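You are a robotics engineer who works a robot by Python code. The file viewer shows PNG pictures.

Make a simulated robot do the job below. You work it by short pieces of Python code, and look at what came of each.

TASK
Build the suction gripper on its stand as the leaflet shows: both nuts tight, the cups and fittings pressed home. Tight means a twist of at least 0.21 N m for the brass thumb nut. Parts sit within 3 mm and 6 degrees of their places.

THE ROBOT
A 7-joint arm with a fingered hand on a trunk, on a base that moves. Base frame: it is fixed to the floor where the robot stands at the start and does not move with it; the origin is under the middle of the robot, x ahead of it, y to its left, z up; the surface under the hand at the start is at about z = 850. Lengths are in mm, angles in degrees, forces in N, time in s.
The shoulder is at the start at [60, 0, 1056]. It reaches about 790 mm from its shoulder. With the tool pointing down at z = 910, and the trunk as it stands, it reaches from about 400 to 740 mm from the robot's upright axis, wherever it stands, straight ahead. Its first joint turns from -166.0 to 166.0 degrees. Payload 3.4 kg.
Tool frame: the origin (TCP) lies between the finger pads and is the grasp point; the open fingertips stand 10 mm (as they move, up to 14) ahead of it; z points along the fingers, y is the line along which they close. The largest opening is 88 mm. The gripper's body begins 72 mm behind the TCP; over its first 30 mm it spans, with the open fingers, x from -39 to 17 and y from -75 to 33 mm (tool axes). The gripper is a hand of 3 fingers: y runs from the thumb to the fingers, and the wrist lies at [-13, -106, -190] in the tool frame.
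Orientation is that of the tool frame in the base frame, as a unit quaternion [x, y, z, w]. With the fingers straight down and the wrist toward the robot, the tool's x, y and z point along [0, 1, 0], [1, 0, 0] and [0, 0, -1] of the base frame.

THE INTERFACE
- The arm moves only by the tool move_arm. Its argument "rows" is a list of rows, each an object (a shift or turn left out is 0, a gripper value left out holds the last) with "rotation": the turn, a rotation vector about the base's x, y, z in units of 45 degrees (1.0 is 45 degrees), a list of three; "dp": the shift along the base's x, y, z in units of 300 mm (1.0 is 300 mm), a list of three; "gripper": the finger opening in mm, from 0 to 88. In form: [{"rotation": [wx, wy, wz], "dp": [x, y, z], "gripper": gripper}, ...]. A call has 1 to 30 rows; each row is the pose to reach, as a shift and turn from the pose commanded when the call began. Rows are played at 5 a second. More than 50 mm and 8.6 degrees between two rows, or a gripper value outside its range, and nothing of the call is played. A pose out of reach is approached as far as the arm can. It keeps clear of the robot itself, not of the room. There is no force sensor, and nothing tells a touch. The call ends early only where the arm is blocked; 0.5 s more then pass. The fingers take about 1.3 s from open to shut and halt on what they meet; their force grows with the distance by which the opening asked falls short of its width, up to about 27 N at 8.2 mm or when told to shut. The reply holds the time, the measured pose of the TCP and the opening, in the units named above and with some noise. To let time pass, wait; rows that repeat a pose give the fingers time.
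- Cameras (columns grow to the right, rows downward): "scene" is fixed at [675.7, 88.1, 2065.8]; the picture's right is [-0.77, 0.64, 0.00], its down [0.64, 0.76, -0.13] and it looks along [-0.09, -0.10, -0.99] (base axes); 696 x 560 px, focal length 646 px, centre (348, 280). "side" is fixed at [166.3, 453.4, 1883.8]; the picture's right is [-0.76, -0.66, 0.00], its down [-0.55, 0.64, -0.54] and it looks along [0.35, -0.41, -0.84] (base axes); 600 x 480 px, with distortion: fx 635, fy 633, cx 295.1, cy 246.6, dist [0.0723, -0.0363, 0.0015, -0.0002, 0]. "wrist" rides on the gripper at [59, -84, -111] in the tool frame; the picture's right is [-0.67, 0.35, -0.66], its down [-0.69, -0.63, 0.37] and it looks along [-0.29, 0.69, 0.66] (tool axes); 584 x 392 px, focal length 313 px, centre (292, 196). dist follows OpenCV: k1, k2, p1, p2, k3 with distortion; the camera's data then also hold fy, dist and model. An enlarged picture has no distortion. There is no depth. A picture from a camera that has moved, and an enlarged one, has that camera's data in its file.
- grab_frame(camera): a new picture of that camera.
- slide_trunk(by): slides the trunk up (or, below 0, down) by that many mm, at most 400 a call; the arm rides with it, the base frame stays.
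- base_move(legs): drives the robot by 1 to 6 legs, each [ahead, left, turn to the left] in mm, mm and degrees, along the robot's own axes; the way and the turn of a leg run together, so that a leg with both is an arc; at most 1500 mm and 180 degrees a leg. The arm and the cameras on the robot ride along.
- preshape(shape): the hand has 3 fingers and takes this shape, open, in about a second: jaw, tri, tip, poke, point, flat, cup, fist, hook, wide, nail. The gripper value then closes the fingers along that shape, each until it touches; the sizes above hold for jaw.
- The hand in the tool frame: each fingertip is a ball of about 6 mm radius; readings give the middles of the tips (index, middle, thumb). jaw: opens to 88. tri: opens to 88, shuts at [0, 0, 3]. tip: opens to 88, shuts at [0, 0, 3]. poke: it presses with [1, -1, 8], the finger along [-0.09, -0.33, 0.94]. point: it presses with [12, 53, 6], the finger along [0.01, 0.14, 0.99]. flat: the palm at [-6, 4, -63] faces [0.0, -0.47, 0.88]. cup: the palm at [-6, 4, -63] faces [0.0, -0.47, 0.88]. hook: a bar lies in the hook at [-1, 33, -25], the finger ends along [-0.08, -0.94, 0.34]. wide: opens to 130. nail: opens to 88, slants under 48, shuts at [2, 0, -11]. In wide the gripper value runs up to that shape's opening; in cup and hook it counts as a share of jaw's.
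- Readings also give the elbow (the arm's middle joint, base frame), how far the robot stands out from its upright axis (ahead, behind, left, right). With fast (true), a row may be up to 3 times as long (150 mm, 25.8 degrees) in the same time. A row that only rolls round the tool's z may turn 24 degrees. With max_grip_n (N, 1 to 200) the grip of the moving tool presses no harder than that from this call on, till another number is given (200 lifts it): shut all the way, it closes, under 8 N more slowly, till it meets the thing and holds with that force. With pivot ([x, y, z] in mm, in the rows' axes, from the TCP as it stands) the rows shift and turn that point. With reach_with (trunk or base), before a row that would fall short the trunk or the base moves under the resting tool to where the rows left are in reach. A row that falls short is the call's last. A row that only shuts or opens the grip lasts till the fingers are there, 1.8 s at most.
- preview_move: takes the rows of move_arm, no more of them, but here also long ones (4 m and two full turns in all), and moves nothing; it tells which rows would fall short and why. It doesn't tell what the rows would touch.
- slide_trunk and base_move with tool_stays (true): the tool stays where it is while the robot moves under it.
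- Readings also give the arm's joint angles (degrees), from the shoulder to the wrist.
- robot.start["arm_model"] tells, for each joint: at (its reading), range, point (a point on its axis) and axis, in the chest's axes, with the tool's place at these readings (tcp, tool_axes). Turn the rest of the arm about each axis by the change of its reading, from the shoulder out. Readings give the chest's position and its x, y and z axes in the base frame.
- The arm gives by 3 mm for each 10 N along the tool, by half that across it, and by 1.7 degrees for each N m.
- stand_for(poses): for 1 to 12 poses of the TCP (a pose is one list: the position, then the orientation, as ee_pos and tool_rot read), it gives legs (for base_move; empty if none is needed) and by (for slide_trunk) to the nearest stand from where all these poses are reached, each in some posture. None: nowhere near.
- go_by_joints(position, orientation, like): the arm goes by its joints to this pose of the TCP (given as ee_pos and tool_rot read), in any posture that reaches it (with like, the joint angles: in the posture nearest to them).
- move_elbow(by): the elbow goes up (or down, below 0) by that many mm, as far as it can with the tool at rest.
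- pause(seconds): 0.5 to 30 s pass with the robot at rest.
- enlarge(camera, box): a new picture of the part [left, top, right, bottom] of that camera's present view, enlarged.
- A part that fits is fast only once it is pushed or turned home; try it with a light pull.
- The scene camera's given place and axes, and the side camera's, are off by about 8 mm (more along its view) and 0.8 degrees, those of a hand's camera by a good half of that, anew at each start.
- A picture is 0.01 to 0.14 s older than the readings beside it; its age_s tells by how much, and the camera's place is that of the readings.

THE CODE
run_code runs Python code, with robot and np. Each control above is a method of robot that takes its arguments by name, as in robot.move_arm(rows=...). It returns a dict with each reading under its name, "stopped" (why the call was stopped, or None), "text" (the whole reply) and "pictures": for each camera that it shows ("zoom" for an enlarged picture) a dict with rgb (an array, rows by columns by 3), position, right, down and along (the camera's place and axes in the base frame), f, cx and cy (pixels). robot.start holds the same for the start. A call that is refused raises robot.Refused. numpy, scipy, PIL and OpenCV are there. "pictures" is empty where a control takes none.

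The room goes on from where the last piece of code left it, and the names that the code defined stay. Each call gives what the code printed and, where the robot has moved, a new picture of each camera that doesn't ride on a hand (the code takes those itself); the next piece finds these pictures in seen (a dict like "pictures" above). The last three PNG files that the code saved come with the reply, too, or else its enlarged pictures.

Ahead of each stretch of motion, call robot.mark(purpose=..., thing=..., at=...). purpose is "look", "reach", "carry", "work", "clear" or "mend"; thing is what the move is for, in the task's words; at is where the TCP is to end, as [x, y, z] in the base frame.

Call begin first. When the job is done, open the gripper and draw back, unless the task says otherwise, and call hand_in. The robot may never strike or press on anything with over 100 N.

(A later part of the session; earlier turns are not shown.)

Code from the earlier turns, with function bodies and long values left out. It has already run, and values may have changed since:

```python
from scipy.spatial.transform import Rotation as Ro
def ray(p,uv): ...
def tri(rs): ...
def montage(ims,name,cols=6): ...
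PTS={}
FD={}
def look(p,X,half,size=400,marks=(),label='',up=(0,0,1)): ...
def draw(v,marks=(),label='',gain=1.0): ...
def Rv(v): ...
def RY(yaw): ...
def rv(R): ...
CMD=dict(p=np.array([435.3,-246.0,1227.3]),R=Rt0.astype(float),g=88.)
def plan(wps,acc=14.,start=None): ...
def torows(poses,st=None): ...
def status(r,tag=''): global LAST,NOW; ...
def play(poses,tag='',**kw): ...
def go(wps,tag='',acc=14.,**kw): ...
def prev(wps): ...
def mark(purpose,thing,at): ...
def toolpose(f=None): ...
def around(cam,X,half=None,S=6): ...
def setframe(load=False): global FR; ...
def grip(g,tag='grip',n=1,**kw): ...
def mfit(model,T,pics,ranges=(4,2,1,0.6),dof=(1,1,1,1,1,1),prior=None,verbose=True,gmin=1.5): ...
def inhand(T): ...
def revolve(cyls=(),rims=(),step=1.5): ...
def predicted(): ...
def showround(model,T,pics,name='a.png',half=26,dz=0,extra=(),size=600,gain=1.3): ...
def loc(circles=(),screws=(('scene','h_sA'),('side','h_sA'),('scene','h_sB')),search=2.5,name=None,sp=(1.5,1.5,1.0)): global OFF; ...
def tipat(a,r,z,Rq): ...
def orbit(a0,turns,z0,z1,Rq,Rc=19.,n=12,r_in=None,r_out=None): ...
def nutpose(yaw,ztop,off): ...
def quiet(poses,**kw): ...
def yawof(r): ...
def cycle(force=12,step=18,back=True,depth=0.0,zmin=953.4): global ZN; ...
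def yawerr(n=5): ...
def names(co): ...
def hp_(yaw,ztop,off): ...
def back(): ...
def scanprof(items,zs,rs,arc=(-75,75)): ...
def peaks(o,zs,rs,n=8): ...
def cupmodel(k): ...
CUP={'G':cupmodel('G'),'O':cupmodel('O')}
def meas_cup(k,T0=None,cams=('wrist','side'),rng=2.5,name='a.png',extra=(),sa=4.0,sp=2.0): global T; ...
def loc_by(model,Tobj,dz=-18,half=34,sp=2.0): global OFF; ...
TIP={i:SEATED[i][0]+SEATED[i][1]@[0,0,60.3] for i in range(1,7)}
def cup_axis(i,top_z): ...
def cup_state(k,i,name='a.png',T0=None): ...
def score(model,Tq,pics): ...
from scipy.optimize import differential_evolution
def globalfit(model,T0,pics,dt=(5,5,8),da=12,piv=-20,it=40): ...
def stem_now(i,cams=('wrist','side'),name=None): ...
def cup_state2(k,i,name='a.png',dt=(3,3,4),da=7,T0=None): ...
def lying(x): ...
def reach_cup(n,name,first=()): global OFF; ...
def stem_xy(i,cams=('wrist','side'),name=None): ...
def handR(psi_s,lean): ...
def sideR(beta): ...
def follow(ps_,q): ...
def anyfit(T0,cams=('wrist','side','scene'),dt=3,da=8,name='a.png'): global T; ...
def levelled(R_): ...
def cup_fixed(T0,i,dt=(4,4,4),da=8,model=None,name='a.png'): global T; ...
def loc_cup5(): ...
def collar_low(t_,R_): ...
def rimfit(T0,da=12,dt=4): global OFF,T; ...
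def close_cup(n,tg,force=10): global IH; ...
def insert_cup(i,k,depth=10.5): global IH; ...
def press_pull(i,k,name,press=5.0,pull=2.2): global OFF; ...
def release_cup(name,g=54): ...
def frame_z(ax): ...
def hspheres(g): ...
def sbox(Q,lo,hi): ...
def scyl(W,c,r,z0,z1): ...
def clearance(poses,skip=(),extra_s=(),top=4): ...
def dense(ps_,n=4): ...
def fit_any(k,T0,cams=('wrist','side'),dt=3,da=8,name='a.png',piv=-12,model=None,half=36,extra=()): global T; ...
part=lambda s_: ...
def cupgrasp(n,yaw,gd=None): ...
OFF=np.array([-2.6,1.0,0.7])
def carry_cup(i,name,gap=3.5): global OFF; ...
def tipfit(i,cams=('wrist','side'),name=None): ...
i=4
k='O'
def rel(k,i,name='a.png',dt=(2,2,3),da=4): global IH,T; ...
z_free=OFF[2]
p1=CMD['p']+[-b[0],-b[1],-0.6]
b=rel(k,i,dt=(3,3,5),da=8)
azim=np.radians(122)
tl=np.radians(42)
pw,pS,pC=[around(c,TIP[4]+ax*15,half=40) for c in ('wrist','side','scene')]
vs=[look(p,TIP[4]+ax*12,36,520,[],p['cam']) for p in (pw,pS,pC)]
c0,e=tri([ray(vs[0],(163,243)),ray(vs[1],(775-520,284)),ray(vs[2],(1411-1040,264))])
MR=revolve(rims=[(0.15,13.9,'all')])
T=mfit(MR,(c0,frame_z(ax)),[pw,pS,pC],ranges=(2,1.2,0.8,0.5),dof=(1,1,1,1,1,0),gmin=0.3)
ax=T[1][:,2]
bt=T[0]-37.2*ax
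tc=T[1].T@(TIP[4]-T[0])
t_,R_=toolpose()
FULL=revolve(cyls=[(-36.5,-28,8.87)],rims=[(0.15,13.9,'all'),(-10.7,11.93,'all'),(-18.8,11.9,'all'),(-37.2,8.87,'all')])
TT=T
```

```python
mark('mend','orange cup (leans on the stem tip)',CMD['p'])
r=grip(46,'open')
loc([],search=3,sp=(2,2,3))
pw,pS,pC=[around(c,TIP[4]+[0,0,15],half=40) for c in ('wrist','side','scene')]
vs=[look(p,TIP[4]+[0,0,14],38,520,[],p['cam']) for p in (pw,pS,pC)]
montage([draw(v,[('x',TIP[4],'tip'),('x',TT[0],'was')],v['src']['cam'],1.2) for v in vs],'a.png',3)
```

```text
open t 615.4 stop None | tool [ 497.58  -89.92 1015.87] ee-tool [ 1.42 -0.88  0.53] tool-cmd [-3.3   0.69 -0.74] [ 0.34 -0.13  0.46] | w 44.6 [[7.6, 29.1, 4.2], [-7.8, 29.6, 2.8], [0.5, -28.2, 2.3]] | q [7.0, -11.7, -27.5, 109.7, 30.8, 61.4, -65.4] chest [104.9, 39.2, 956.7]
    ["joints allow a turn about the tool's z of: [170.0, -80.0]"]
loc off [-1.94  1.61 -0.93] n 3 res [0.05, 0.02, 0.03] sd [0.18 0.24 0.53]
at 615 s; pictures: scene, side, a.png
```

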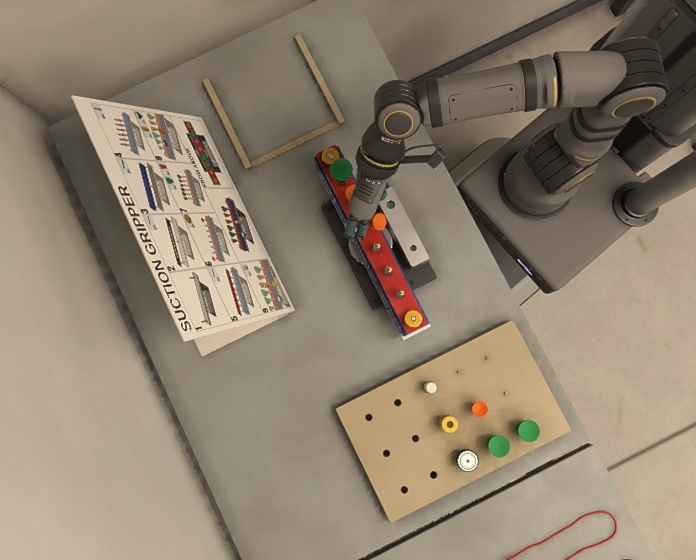

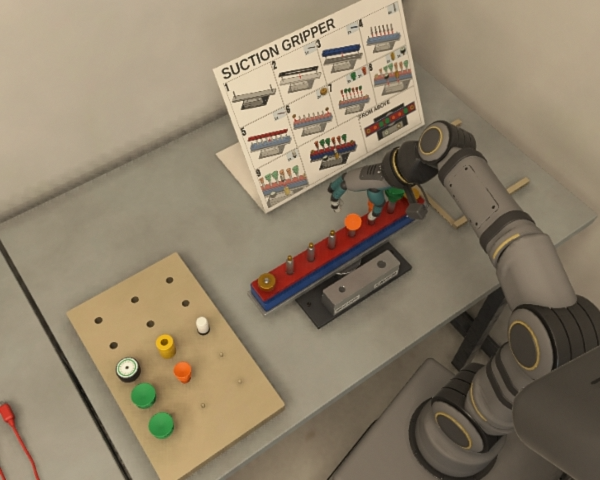

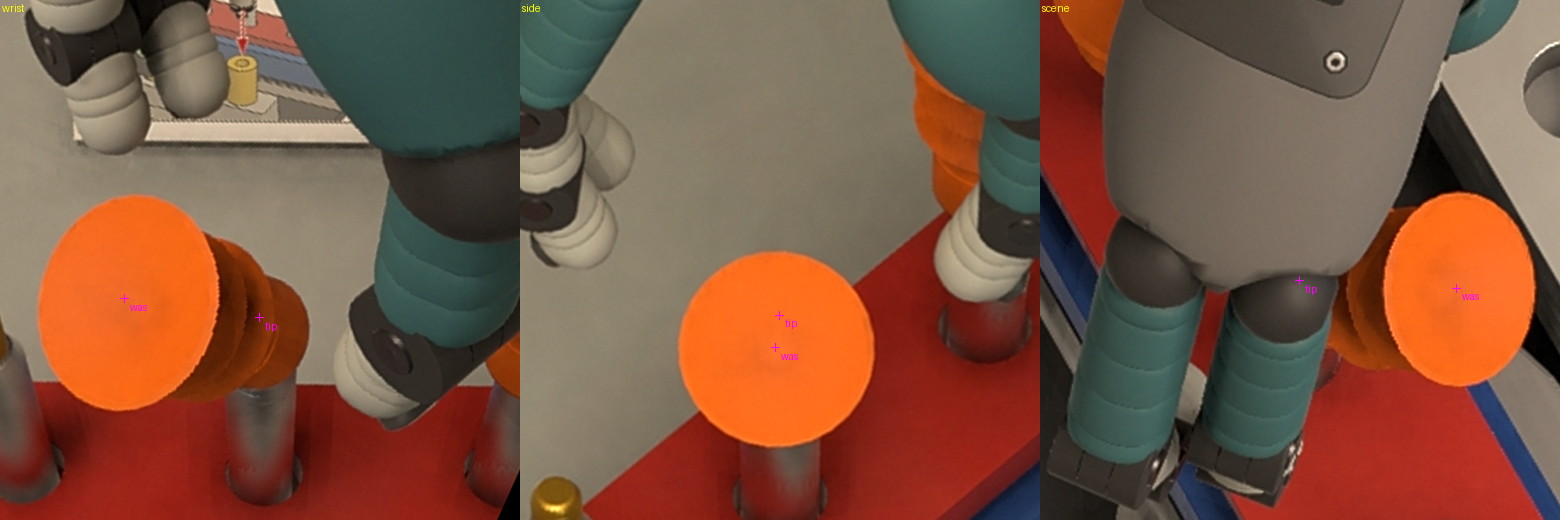

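```python
def fit_tilted(T0,cams=('wrist','side','scene'),name='a.png'):
    pics=[around(c,T0[0]+T0[1]@[0,0,-15],half=38) for c in cams]
    T1=mfit(MR,T0,pics,ranges=(2,1.2,0.8,0.5),dof=(1,1,1,1,1,0),gmin=0.3)
    T1=mfit(CUP['O'],T1,pics,ranges=(0.8,0.5),dof=(1,1,1,1,1,0),gmin=0.3)
    ax=T1[1][:,2]; print('top',T1[0],'tilt',np.degrees(np.arccos(ax[2])),'azim',np.degrees(np.arctan2(ax[1],ax[0])),'bottom-tip',T1[0]-37.2*ax-TIP[4])
    if name: showround(CUP['O'],T1,pics,name,half=34,dz=-14,size=520)
    return T1
TT=fit_tilted(TT); ax=TT[1][:,2]
cr=np.cross([0,0,1.],ax); DT=Ro.from_rotvec(cr/np.linalg.norm(cr)*np.arccos(ax[2])).as_matrix()
RT=DT@RY(24); IHW=np.array([-1.2,0.6,-5.4]); PT=TT[0]-RT@IHW
OFF=np.array([-1.8,1.0,-0.5]); piv=TT[0]-37.2*ax; R0_=CMD['R'].copy(); p0_=CMD['p']+OFF
def arc(pA,RA,pB,RB,piv,n,g):
    out=[]; w=rv(RB@RA.T); eB=pB-(piv+Rv(w)@(pA-piv))
    for s_ in (1-np.cos(np.pi*np.arange(1,n+1)/n))/2:
        out.append(dict(p=piv+Rv(w*s_)@(pA-piv)+eB*s_-OFF,R=Rv(w*s_)@RA,g=g))
    return out
ps_=arc(p0_,R0_,PT,RT,piv,9,46.)
print(robot.preview_move(rows=torows(ps_))['text'].split('\n')[0]); clearance(dense(ps_),top=6)
print([ (np.round(q).tolist(),round(e,1)) for q,e in follow(ps_,np.array(LAST['joint angles']))][::2])
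m=99
for q in dense(ps_):
    C,rr,N=hspheres(46); Wc=(q['p']+OFF+C@q['R'].T-TT[0])@TT[1]; d=scyl(Wc,(0,0),13.9,-37.2,0)-rr; m=min(m,d.min())
print('to the leaning cup',m)
```

```text
fit [('wrist', 36, 36), ('side', 36, 36), ('scene', 36, 36)] t [ 487.41  -68.7  1014.16] yaw,rx,ry [-149.74   38.66   -0.02] sd [0.02 0.02 0.04 0.21 0.22]
  fit [('wrist', 90, 85), ('side', 52, 44), ('scene', 67, 61)] t [ 487.44  -68.75 1014.1 ] yaw,rx,ry [-149.74   39.39    0.27] sd [0.02 0.02 0.04 0.06 0.07]
top [ 487.44  -68.75 1014.1 ] tilt 39.39218643483871 azim 120.68624119942724 bottom-tip [-0.04  0.3  -3.72]
every row is in reach
clear: [((9.9, 'it', 35), 'stem3'), ((19.7, 'tt', 0), 'cup5'), ((26.8, 'tt', 1), 'stem4'), ((34.7, 'tt', 0), 'stem5'), ((39.7, 'iD', 35), 'stem2'), ((45.5, 'it', 35), 'bar')]
[([7.0, -12.0, -26.0, 110.0, 29.0, 60.0, -64.0], 0.0), ([8.0, -19.0, -22.0, 116.0, 23.0, 51.0, -64.0], 0.0), ([10.0, -28.0, -14.0, 126.0, 16.0, 39.0, -63.0], 0.0), ([13.0, -34.0, -6.0, 135.0, 10.0, 28.0, -62.0], 0.0), ([15.0, -36.0, -3.0, 138.0, 8.0, 24.0, -62.0], 0.0)]
to the leaning cup 9.165322481944438
at 615 s; pictures: scene, side, a.png
```

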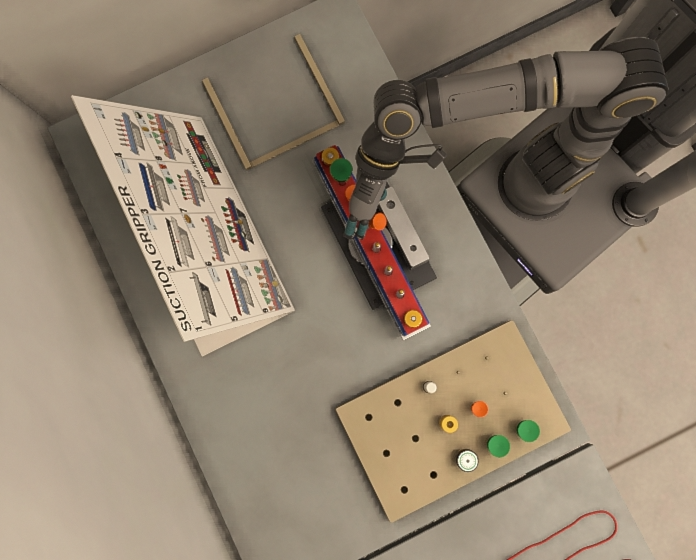

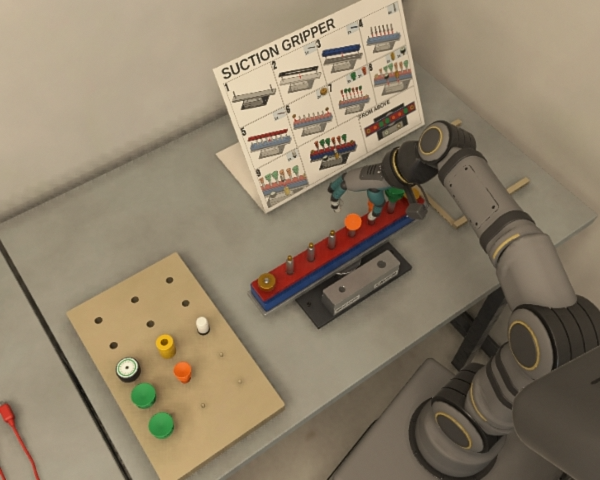

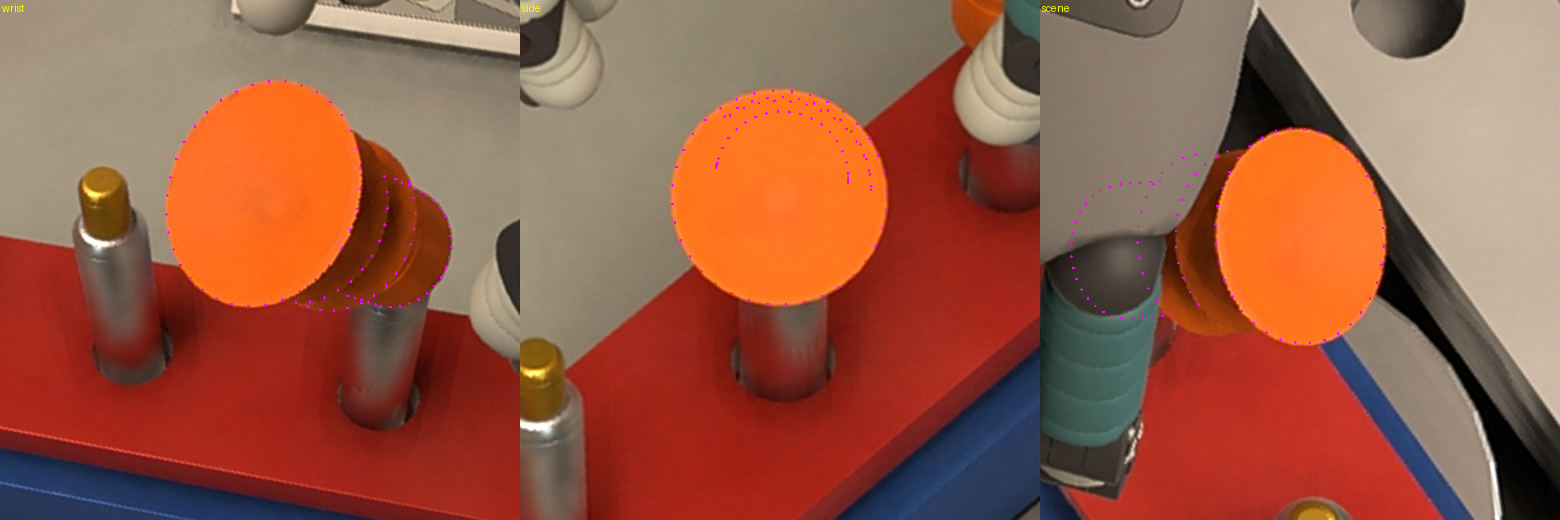

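```python
mark('mend','orange cup (leans on the stem tip)',PT)
r=play(ps_,'lean')
setframe(); FD[FR][:3]=OFF
def loc_wrist(model,Tobj,dt=3.0,name='b.png',dz=-15,half=36):
    global OFF
    pz=around('wrist',Tobj[0]+Tobj[1]@[0,0,dz],half=half)
    Tq=globalfit(model,Tobj,[pz],dt=(dt,dt,dt),da=0.01,it=30)
    Tq=mfit(model,Tq,[pz],ranges=(1,0.6),dof=(1,1,1,0,0,0),prior=lambda t,R:(t-Tobj[0])/2.0,gmin=0.3)
    if name: showround(model,Tq,[pz],name,half=40,dz=-12,size=560)
    FD[FR][:3]+=Tobj[0]-Tq[0]; OFF=FD[FR][:3].copy(); ih=inhand(Tobj); print('off',OFF,'in hand',ih[0],'axis',np.degrees(ih[1][:2,2])); return ih
ih=loc_wrist(CUP['O'],TT)
```

```text
lean t 618.9 stop None | tool [ 488.43  -74.05 1010.14] ee-tool [-0.43  1.95 -1.64] tool-cmd [-1.68 -1.97  0.51] [0.17 0.17 0.26] | w 45.1 [[7.6, 29.1, 4.2], [-7.8, 29.6, 2.8], [0.5, -28.2, 2.3]] | q [31.0, -37.1, 6.9, 138.2, 30.4, 27.2, -82.0] chest [104.6, 39.4, 955.4]
    ["joints allow a turn about the tool's z of: [0.0, -160.0]"]
  fit [('wrist', 89, 84)] t [ 488.01  -68.66 1013.77] yaw,rx,ry [-149.73   39.39    0.26] sd [0.1  0.08 0.15]
off [-2.36  0.91 -0.17] in hand [-1.08  1.12 -5.01] axis [0.24 0.09]
at 619 s; pictures: scene, side, b.png
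```

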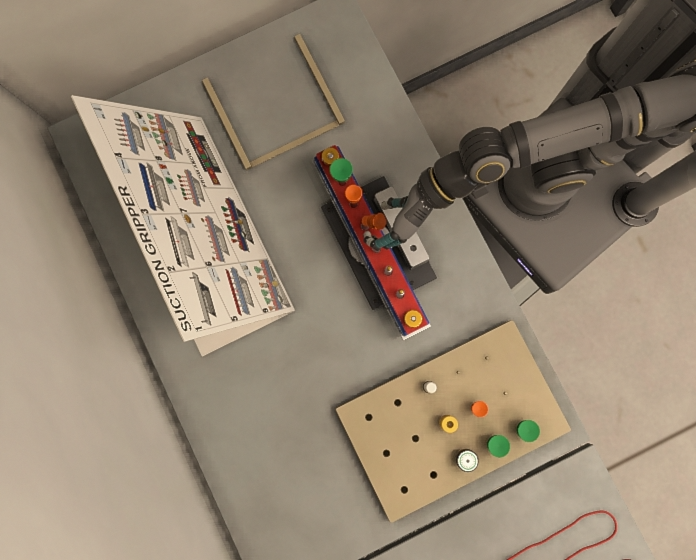

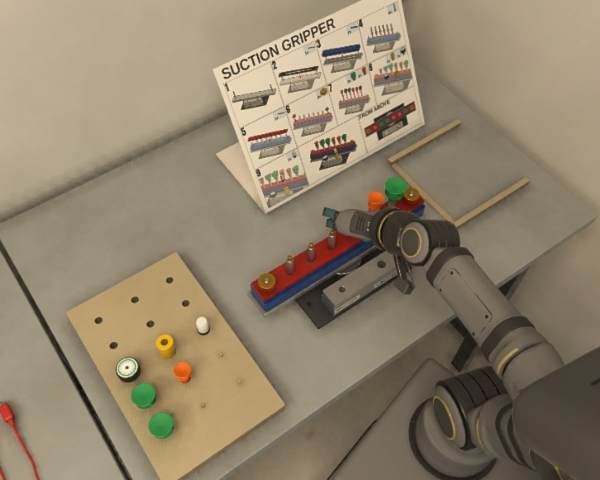

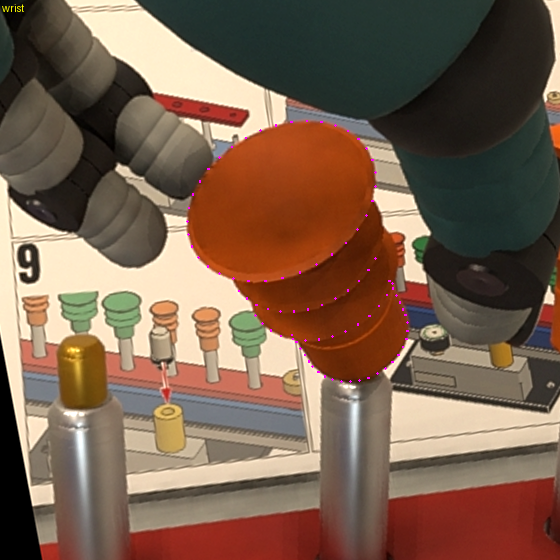

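```python
r=grip(0,'close',max_grip_n=3)
setframe(); FD[FR][:3]=OFF
fit_any('O',TT,cams=('wrist','scene'),dt=2,da=5); IH=inhand(T); print(IH[0],np.degrees(IH[1][:2,2]),T[0]-TT[0],'bottom-tip',T[0]+T[1]@[0,0,-37.2]-TIP[4])
def fingers(T):
    t_,R_=toolpose(); print('fingers r,z:',[np.round([np.hypot(*(c:=T[1].T@(t_+R_@q-T[0]))[:2]),c[2]],1).tolist() for q in NOW['tips']])
fingers(T)
```

```text
close t 620.6 stop None | tool [ 488.99  -72.53 1010.62] ee-tool [ 0.61  0.53 -0.52] tool-cmd [-1.11 -0.44  0.99] [0.25 0.   0.46] | w 9.3 [[7.6, 5.8, 4.2], [-6.5, 10.0, 3.0], [0.2, -15.1, 2.0]] | q [30.9, -36.8, 6.8, 138.0, 30.5, 27.1, -82.1] chest [104.8, 39.6, 955.4]
    ["joints allow a turn about the tool's z of: [0.0, -160.0]"]
  fit [('wrist', 75, 49), ('scene', 85, 69)] t [ 484.62  -68.03 1012.16] yaw,rx,ry [-149.62   43.91   -1.07] sd [0.05 0.04 0.03 0.11 0.11]
in hand: mid [ 0.48 -1.45  7.14] axis [ 0.09  0.02 -1.  ] | bottom [497.07 -90.63 985.37] tilt [-19.17  34.82]
[ 1.5  -1.22 -4.82] [4.88 1.13] [-2.82  0.72 -1.94] bottom-tip [-2.46 -1.29 -3.7 ]
fingers r,z: [[9.9, -8.3], [13.5, -8.2], [13.8, -7.2]]
at 621 s; pictures: scene, side, a.png
```

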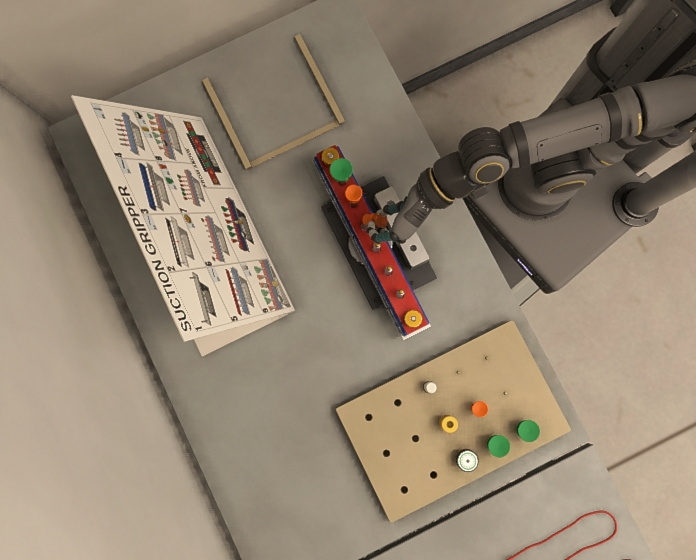

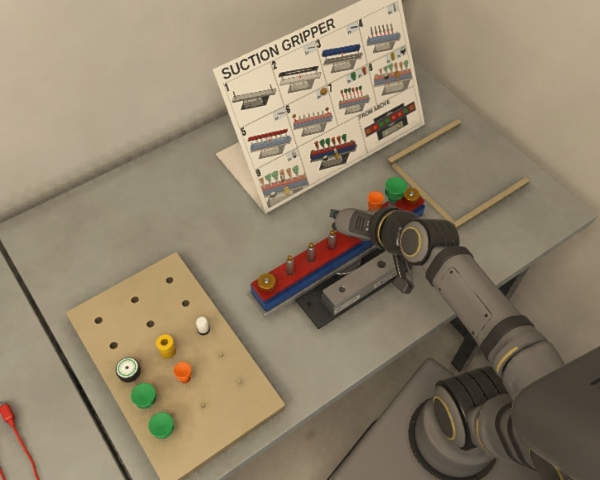

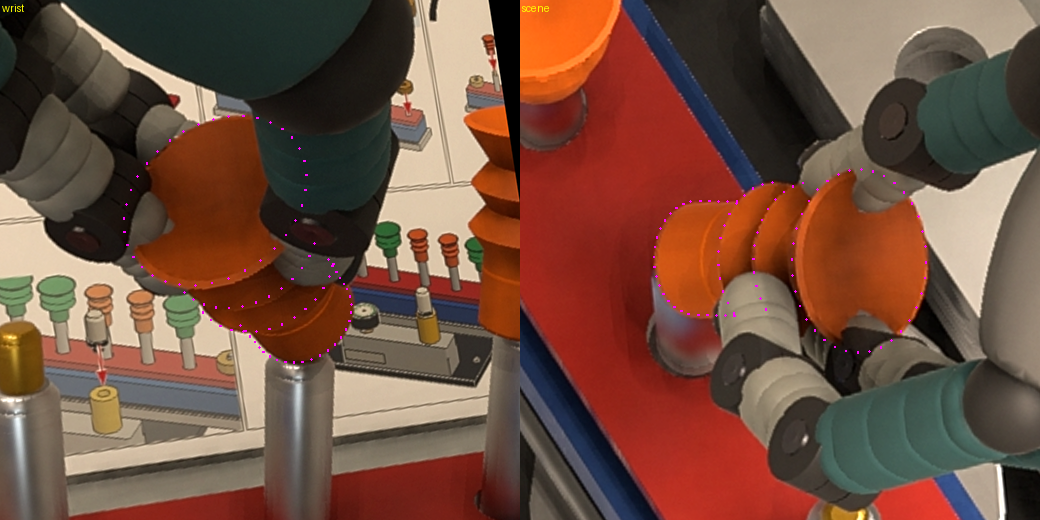

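```python
loc([],screws=(('scene','h_sA'),('scene','h_sB'),('side','h_sA')),search=2,sp=(0.8,0.8,0.8),name='b.png')
fit_any('O',T,cams=('wrist','scene'),dt=2,da=4,name=None); IH=inhand(T); fingers(T); print(IH[0],np.degrees(IH[1][:2,2]),'bottom-tip',T[0]+T[1]@[0,0,-37.2]-TIP[4])
gc=IH[0]+IH[1]@[0,0,-8.0]; print('grip centre in hand',gc)
RU=RY(24); PU=TIP[4]+[0,0,-4.2+29.2]-RU@gc; piv=TIP[4]+[0,0,-4]
ps_=arc(CMD['p']+OFF,CMD['R'].copy(),PU,RU,piv,12,0.)
half1=arc(CMD['p']+OFF,CMD['R'].copy(),ps_[5]['p']+OFF,ps_[5]['R'],piv,6,0.)
mark('mend','orange cup (pivot it upright on the stem tip)',PU)
r=play(half1,'pivot 1')
loc([],search=3,sp=(1.5,1.5,1.5))
fit_any('O',predicted(),cams=('wrist','side','scene'),dt=4,da=10); fingers(T); ih=inhand(T); print(ih[0],np.degrees(ih[1][:2,2]),'bottom-tip',T[0]+T[1]@[0,0,-37.2]-TIP[4])
```

```text
loc off [-0.99  0.68  0.46] n 1 res [0.24] sd [0.37 0.46 0.68]
  fit [('wrist', 84, 67), ('scene', 84, 77)] t [ 484.3   -68.06 1013.24] yaw,rx,ry [-149.61   44.14   -0.26] sd [0.04 0.03 0.03 0.08 0.09]
in hand: mid [ 0.81 -2.68  6.13] axis [ 0.09  0.01 -1.  ] | bottom [497.26 -90.49 986.54] tilt [-19.96  34.55]
fingers r,z: [[10.7, -9.4], [14.7, -9.5], [12.5, -8.0]]
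[ 1.86 -2.62 -5.82] [5.02 0.3 ] bottom-tip [-2.27 -1.15 -2.53]
grip centre in hand [ 1.16 -2.66  2.15]
pivot 1 t 626.8 stop None | tool [ 494.38  -81.82 1014.84] ee-tool [ 2.02  0.02 -0.74] tool-cmd [-2.05 -1.33  0.36] [0.33 0.21 0.23] | w 9.0 [[7.6, 5.8, 4.2], [-7.0, 9.3, 3.5], [-1.1, -14.4, 1.9]] | q [32.4, -23.1, 1.2, 122.2, 31.3, 47.3, -76.5] chest [104.9, 39.4, 955.4]
    ["joints allow a turn about the tool's z of: [20.0, -140.0]"]
loc off [-0.89 -0.05 -0.01] n 3 res [0.06, 0.11, 0.04] sd [0.18 0.22 0.51]
  fit [('wrist', 87, 78), ('side', 78, 64), ('scene', 65, 56)] t [ 492.75  -79.5  1019.54] yaw,rx,ry [-149.63   20.25   -1.36] sd [0.03 0.02 0.04 0.06 0.07]
in hand: mid [ 0.07 -2.21  6.44] axis [ 0.02  0.02 -1.  ] | bottom [498.49 -91.05 984.65] tilt [-8.85 17.79]
fingers r,z: [[10.9, -9.4], [13.5, -8.9], [12.4, -7.8]]
[ 0.3  -1.91 -5.56] [1.1  1.42] bottom-tip [-1.04 -1.71 -4.42]
at 627 s; pictures: scene, side, b.png, a.png
```

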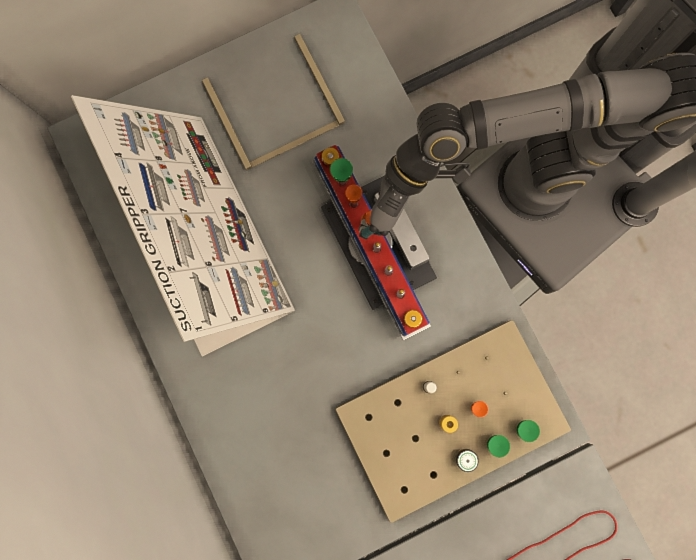

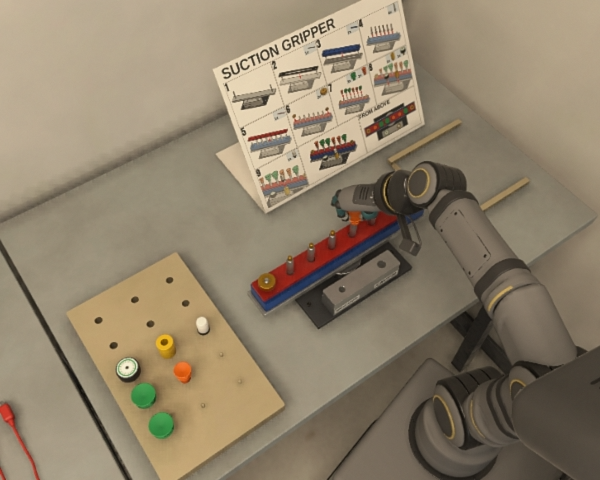

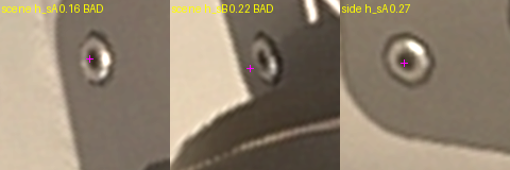

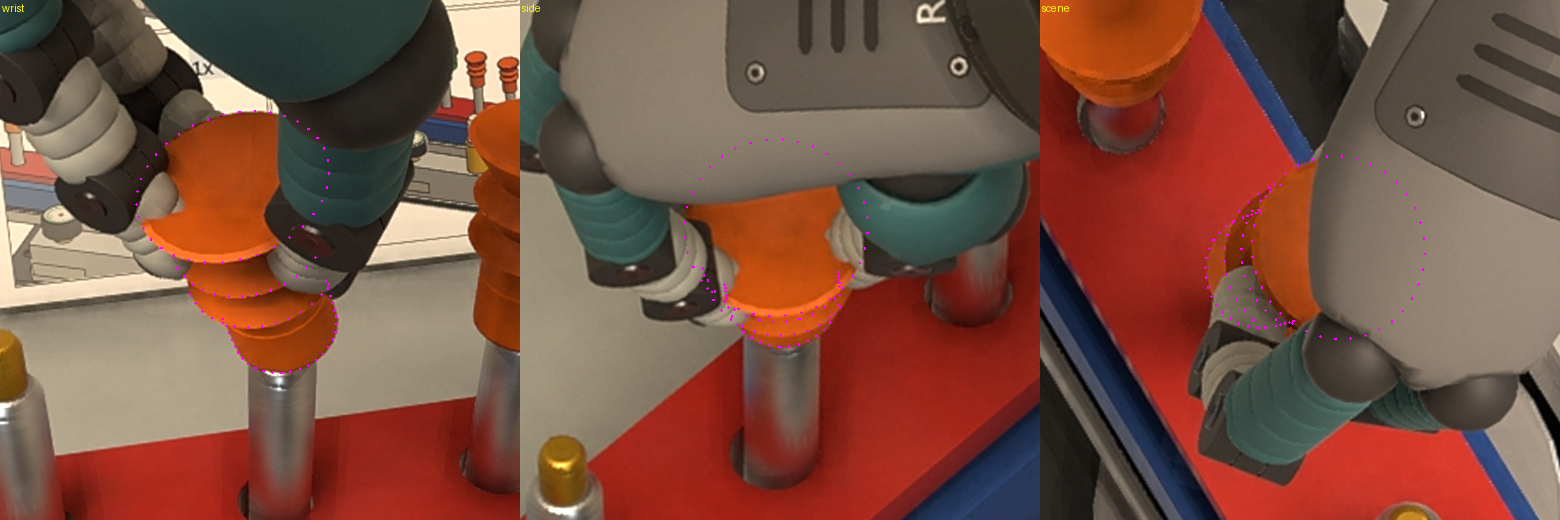

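```python
Tc=T; t1=stem_xy(4); T=Tc
IH=inhand(T); gc=IH[0]+IH[1]@[0,0,-8.5]; print('grip centre in hand',gc)
TIP[4]=PTS['c4']+[0.55,-0.1,60.35]
PU=TIP[4]+[0,0,-5.0+28.7]-RU@gc; piv=T[0]+T[1]@[0,0,-37.2]
OFF=np.array([-1.1,0.2,0.0])
r=play(arc(CMD['p']+OFF,CMD['R'].copy(),PU,RU,piv,6,0.),'pivot 2')
b=rel('O',4,dt=(3,3,3),da=8); fingers(T)
```

```text
stem 4 foot [-0.8  -0.78] tip [-0.9  -0.87 60.35]
grip centre in hand [ 0.13 -2.12  2.94]
pivot 2 t 633.2 stop None | tool [ 502.38  -90.24 1016.66] ee-tool [-0.08 -0.66 -0.56] tool-cmd [-0.63 -0.77  0.95] [ 0.21 -0.08  0.27] | w 8.1 [[8.5, 5.4, 3.1], [-6.9, 10.0, 3.8], [-1.1, -14.4, 1.9]] | q [33.1, -8.3, -3.6, 106.9, 34.9, 65.9, -71.3] chest [105.0, 39.1, 955.4]
    ["joints allow a turn about the tool's z of: [120.0, -80.0]"]
loc off [-0.74  0.18 -0.21] n 3 res [0.03, 0.04, 0.02] sd [0.18 0.24 0.53]
  fit [('wrist', 61, 44), ('side', 74, 52)] t [ 502.06  -91.85 1020.23] yaw,rx,ry [-149.59   -4.27   -5.14] sd [0.06 0.11 0.12 0.16 0.15]
in hand [-2.23 -1.23 -4.75] axis [-3.51  5.71] | bottom [497.79 -91.16 983.28] tilt [ 6.57 -1.06]
   => bottom - tip [-2.12 -1.14 -5.79]
 stem 4 foot [-0.47 -0.45] tip [-0.42 -0.52 60.35]
REL bottom - tip [-1.15 -0.72 -5.79] tilt [ 6.57 -1.06]
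fingers r,z: [[12.7, -7.8], [13.1, -7.1], [12.5, -8.0]]
at 636 s; pictures: scene, side, a.png
```

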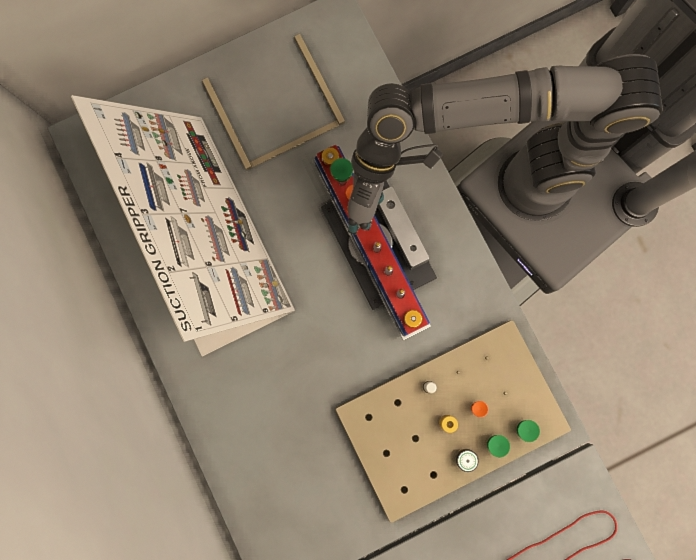

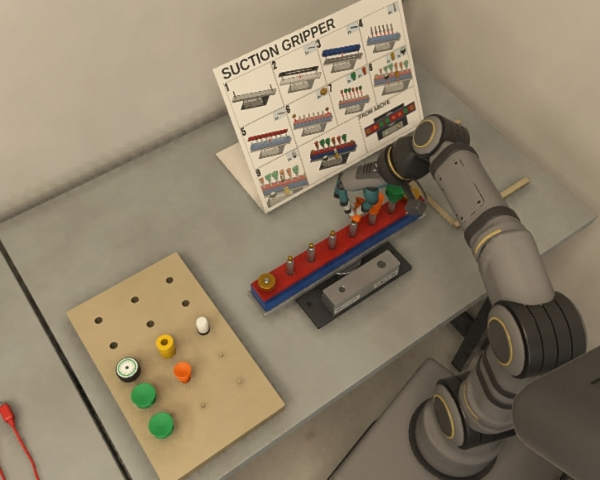

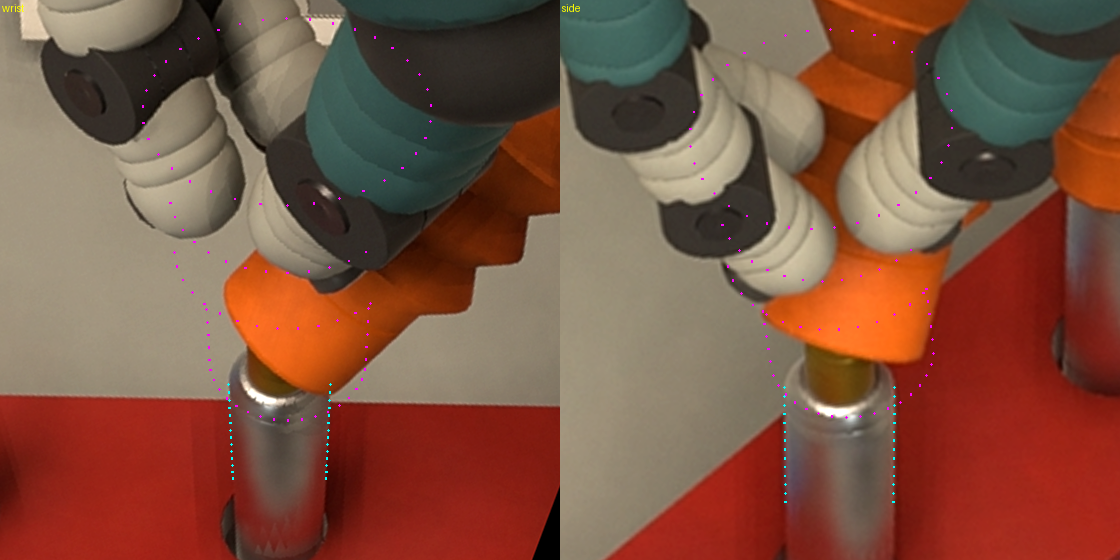

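```python
loc([],search=3,sp=(2,2,3))
pw,pS,pC=[around(c,TIP[4]+[0,-10,10],half=42) for c in ('wrist','side','scene')]
vs=[look(p,TIP[4]+[0,-10,10],40,520,[],p['cam']) for p in (pw,pS,pC)]
montage([draw(v,[('x',TIP[4],'tip')],v['src']['cam'],1.2) for v in vs],'a.png',3)
```

```text
loc off [-1.03  0.23 -0.3 ] n 3 res [0.05, 0.04, 0.02] sd [0.18 0.24 0.53]
at 636 s; pictures: a.png
```

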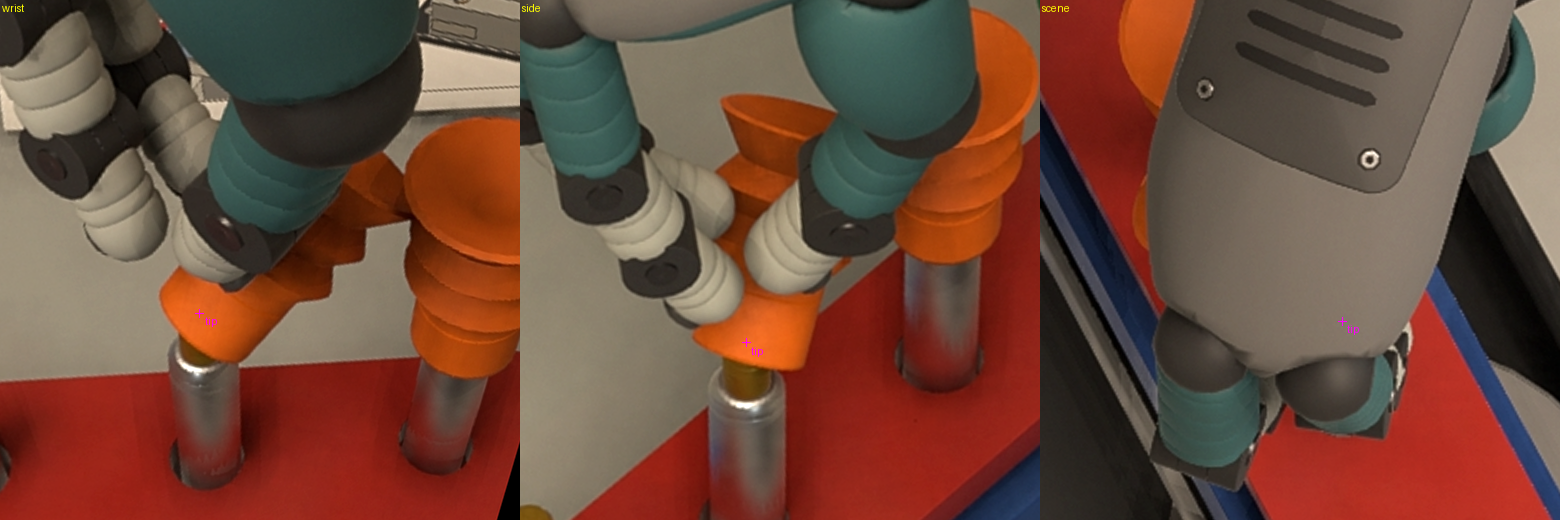

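```python
def frame_dir(az,tl): return frame_z([np.cos(np.radians(az))*np.sin(np.radians(tl)),np.sin(np.radians(az))*np.sin(np.radians(tl)),np.cos(np.radians(tl))])
ALLM=revolve(cyls=[(-36.5,-28,8.87)],rims=[(0.0,13.9,(-100,100)),(-10.7,11.93,(-100,100)),(-18.8,11.9,(-100,100)),(-37.2,8.87,(-90,90))])
def mk(x):
    R_=frame_dir(x[3],x[4]); return TIP[4]+x[:3]+37.2*R_[:,2],R_
s_=differential_evolution(lambda x:-score(ALLM,mk(x),[pw,pS]),[(-4,4),(-5,3),(-5,4),(255,305),(35,65)],seed=2,popsize=25,maxiter=80,tol=1e-5,polish=False)
print(s_.x,s_.fun); TT=mk(s_.x); TT=mfit(ALLM,TT,[pw,pS],ranges=(0.8,0.5),dof=(1,1,1,1,1,0),gmin=0.3)
ax=TT[1][:,2]; print('top',TT[0],'tilt',np.degrees(np.arccos(ax[2])),'azim',np.degrees(np.arctan2(ax[1],ax[0])),'bottom-tip',TT[0]-37.2*ax-TIP[4])
print('tip in cup frame',TT[1].T@(TIP[4]-TT[0]))
th=np.radians(np.arange(0,360,3)); rim=TT[0]+13.9*np.stack([np.cos(th),np.sin(th),0*th],-1)@TT[1].T
d=np.linalg.norm(rim[:,:2]-TIP[5][:2],axis=1); j=d.argmin(); print('rim to c5 axis',d[j],'at z',rim[j,2])
showround(ALLM,TT,[pw,pS,pC],'a.png',half=36,dz=-12,size=520)
```

```text
[  0.38  -0.79  -3.33 278.83  42.71] -10.964986121592112
  fit [('wrist', 81, 68), ('side', 84, 65)] t [ 503.07 -115.99 1013.59] yaw,rx,ry [ 8.83 42.45  0.03] sd [0.06 0.13 0.05 0.16 0.1 ]
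top [ 503.07 -115.99 1013.59] tilt 42.45004198424816 azim -81.1176670302394 bottom-tip [ 0.26 -0.75 -2.92]
tip in cup frame [ -0.14   2.55 -35.57]
rim to c5 axis 10.616830824150071 at z 1006.626714668857
at 636 s; pictures: a.png
```

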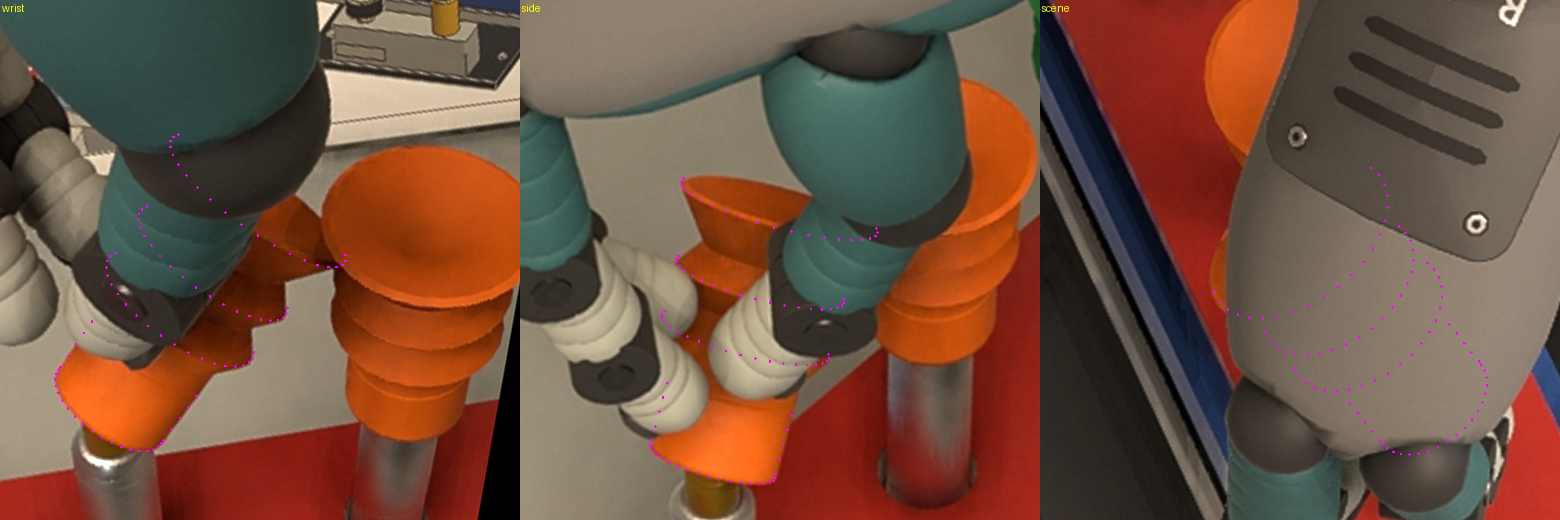

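```python
ax=TT[1][:,2]; CP=TT[0]-37.2*ax; AZ=np.degrees(np.arctan2(ax[1],ax[0])); print(CP,AZ)
THB=np.array([0.0,-28.6,2.4]); RU=RY(24)
def dirv(az,tl): return np.array([np.cos(np.radians(az))*np.sin(np.radians(tl)),np.sin(np.radians(az))*np.sin(np.radians(tl)),np.cos(np.radians(tl))])
def thumbat(X,**k): return dict(p=np.array(X)-RU@THB-OFF,R=RU,**k)
OFF=np.array([-1.2,0.2,-0.1])
d0=dirv(AZ+2,37)
wps=[dict(p=CMD['p']+[0,4,27],R=RU,g=0,v=12,r=5),dict(p=CMD['p']+[12,-8,30],R=RU,g=44,v=6,r=5),thumbat(CP+56*d0,g=44,v=7,r=4),thumbat(CP+44*d0,g=44,v=4)]
prev(wps); dd=dense(plan(wps)); clearance(dd,top=4)
for q in dd[::6]+[dd[-1]]:
    C,rr,N=hspheres(q['g']); Wc=(q['p']+OFF+C@q['R'].T-TT[0])@TT[1]
    d=np.minimum(np.minimum(scyl(Wc,(0,0),13.9,-2,0),scyl(Wc,(0,0),11.9,-20,-2)),scyl(Wc,(0,0),8.9,-37.2,-20))-rr; print(round(d.min(),1),N[d.argmin()],end='; ')
```

```text
[499.19 -91.18 986.15] -81.1176670302394
13 rows; every row is in reach
clear: [((4.1, 'tt', 51), 'cup5'), ((19.4, 'tt', 0), 'stem4'), ((29.7, 'tt', 51), 'stem5'), ((31.3, 'it', 0), 'stem3')]
1.8 tt; 11.2 tt; 16.7 tt; 14.8 tt; 13.6 tt; 10.8 tt; 11.2 tt; 8.3 tt; 2.8 tt; 0.0 tt;
at 636 s; pictures: scene, side
```

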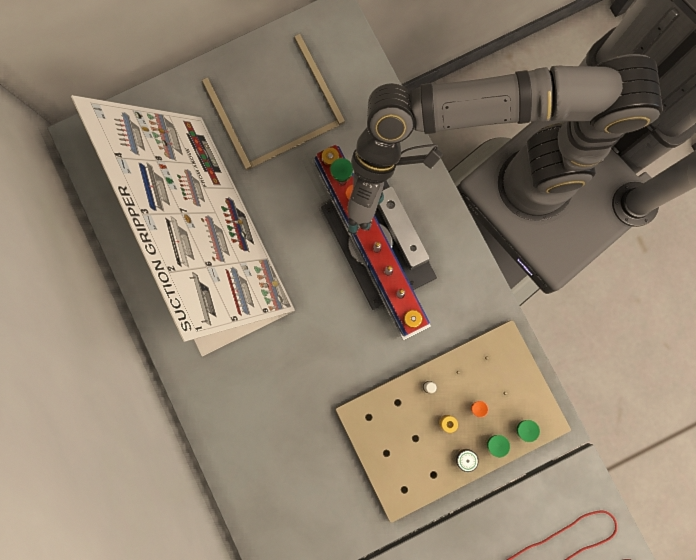

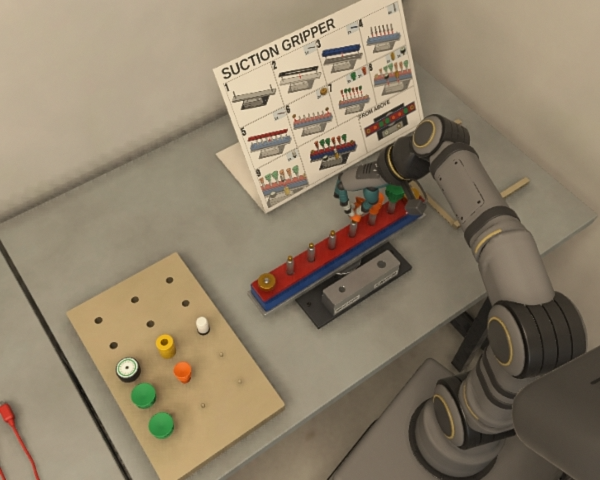

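```python
mark('mend','orange cup (steer it upright with the thumb)',wps[-1]['p'])
r=go(wps[:3],'thumb over face')
def tilted(T0,name='a.png',cams=('wrist','side','scene'),dang=10,dz=3):
    """the cup pivots about its mouth on the tip of stem 4"""
    global TT
    pics=[around(c,T0[0]+T0[1]@[0,0,-14],half=40) for c in cams]; b0=T0[0]-37.2*T0[1][:,2]; b0=np.r_[TIP[4][:2],b0[2]]
    M=revolve(cyls=[(-36.5,-28,8.87)],rims=[(0.1,13.9,'all'),(-10.7,11.93,(-80,80)),(-18.8,11.9,(-80,80)),(-37.2,8.87,(-80,80))])
    def mk(x):
        R_=Rv([x[3],x[4],0])@T0[1]; return b0+x[:3]+37.2*R_[:,2],R_
    s_=differential_evolution(lambda x:-score(M,mk(x),pics),[(-2,2),(-2,2),(-dz,2),(-dang,dang),(-dang,dang)],seed=2,popsize=18,maxiter=50,tol=1e-5,polish=False)
    TT=mfit(M,mk(s_.x),pics,ranges=(0.8,0.5),dof=(1,1,1,1,1,0),gmin=0.3); ax=TT[1][:,2]
    t_,R_=toolpose(); th=t_+R_@NOW['tips'][2]; c=TT[1].T@(th-TT[0])
    print('tilt %.1f azim %.1f'%(np.degrees(np.arccos(ax[2])),np.degrees(np.arctan2(ax[1],ax[0]))),'bottom-tip',TT[0]-37.2*ax-TIP[4],'| thumb',th,'off axis %.1f above face %.1f'%(np.hypot(c[0],c[1]),c[2]-6))
    showround(M,TT,pics,name,half=36,dz=-8,size=520,extra=[('ball',th,6,(0,255,255))])
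loc([],search=3,sp=(1.5,1.5,1.5)); tilted(TT)
```

```text
thumb over face t 638.1 stop None | tool [ 530.96 -112.5  1033.8 ] ee-tool [ 0.54 -1.6  -0.3 ] tool-cmd [-1.93  0.35  0.43] [0.17 0.08 0.22] | w 43.1 [[7.7, 28.2, 2.4], [-7.5, 27.9, 4.0], [-0.1, -27.7, 2.3]] | q [33.1, -0.1, -4.1, 95.2, 34.6, 69.3, -69.5] chest [104.9, 39.1, 955.4]
    ["joints allow a turn about the tool's z of: [160.0, -70.0]"]
loc off [-1.38  0.59 -0.35] n 3 res [0.06, 0.02, 0.05] sd [0.18 0.24 0.5 ]
  fit [('wrist', 94, 85), ('side', 90, 80), ('scene', 85, 78)] t [ 502.69 -115.95 1012.97] yaw,rx,ry [ 9.4  42.06 -0.79] sd [0.03 0.05 0.03 0.08 0.06]
tilt 42.1 azim -81.8 bottom-tip [ 0.19 -0.85 -3.72] | thumb [ 506.28 -123.7  1030.72] off axis 6.3 above face 12.7
at 638 s; pictures: scene, side, a.png
```

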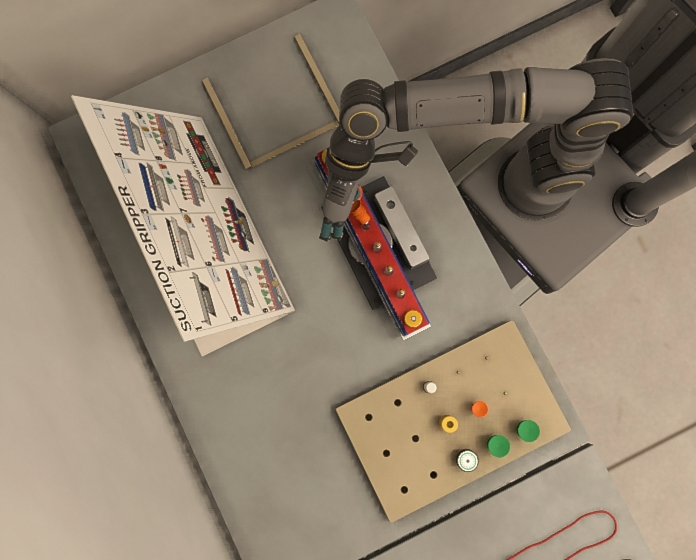

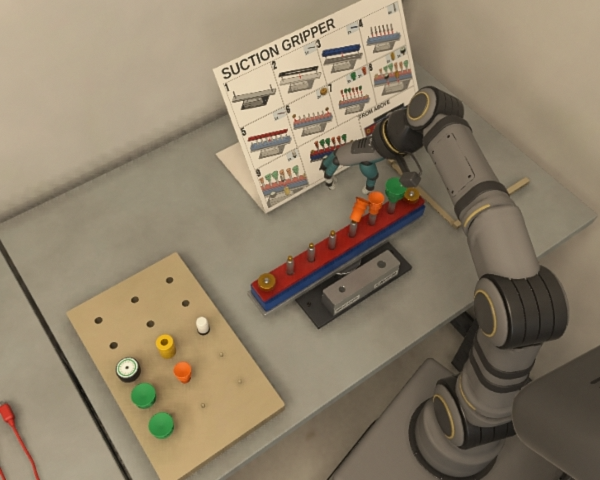

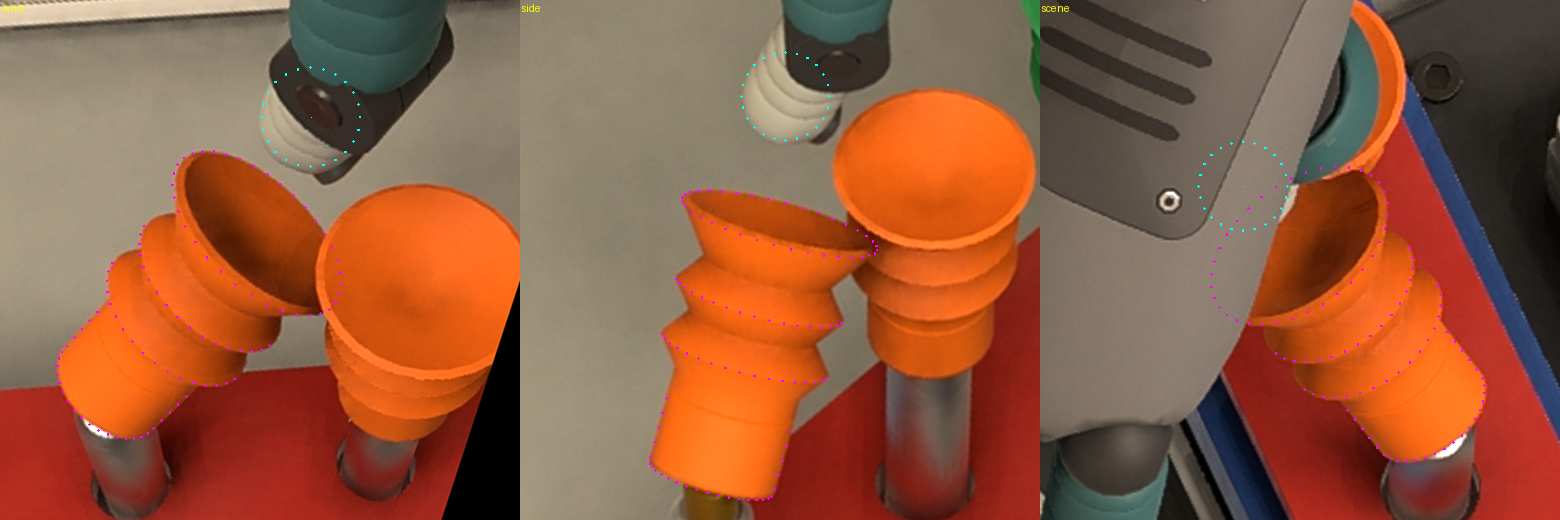

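```python
ax=TT[1][:,2]; CP=TT[0]-37.2*ax; AZ=np.degrees(np.arctan2(ax[1],ax[0])); THB=np.array([0.0,-28.2,2.5])
r=go([thumbat(CP+41.3*dirv(AZ+1,37),g=44,v=4)],'touch')
loc([],search=3,sp=(1.5,1.5,1.5)); tilted(TT)
```

```text
touch t 639.5 stop None | tool [ 528.16 -106.16 1022.12] ee-tool [ 1.14 -0.54 -0.32] tool-cmd [-2.09 -1.22  0.93] [0.1  0.08 0.27] | w 43.5 [[7.7, 28.2, 2.4], [-7.5, 27.9, 4.0], [-1.0, -29.4, 1.6]] | q [32.6, -1.5, -3.8, 98.8, 34.7, 66.9, -70.1] chest [104.8, 39.1, 955.5]
    ["joints allow a turn about the tool's z of: [160.0, -70.0]"]
loc off [-1.11  0.07  0.25] n 3 res [0.02, 0.03, 0.0] sd [0.18 0.24 0.5 ]
  fit [('wrist', 93, 88), ('side', 88, 81), ('scene', 76, 63)] t [ 502.12 -115.01 1012.85] yaw,rx,ry [10.61 42.3  -2.6 ] sd [0.03 0.05 0.03 0.09 0.07]
tilt 42.4 azim -83.3 bottom-tip [ 0.24  0.32 -3.71] | thumb [ 502.75 -117.86 1019.85] off axis 2.6 above face 1.1
at 640 s; pictures: scene, side, a.png
```

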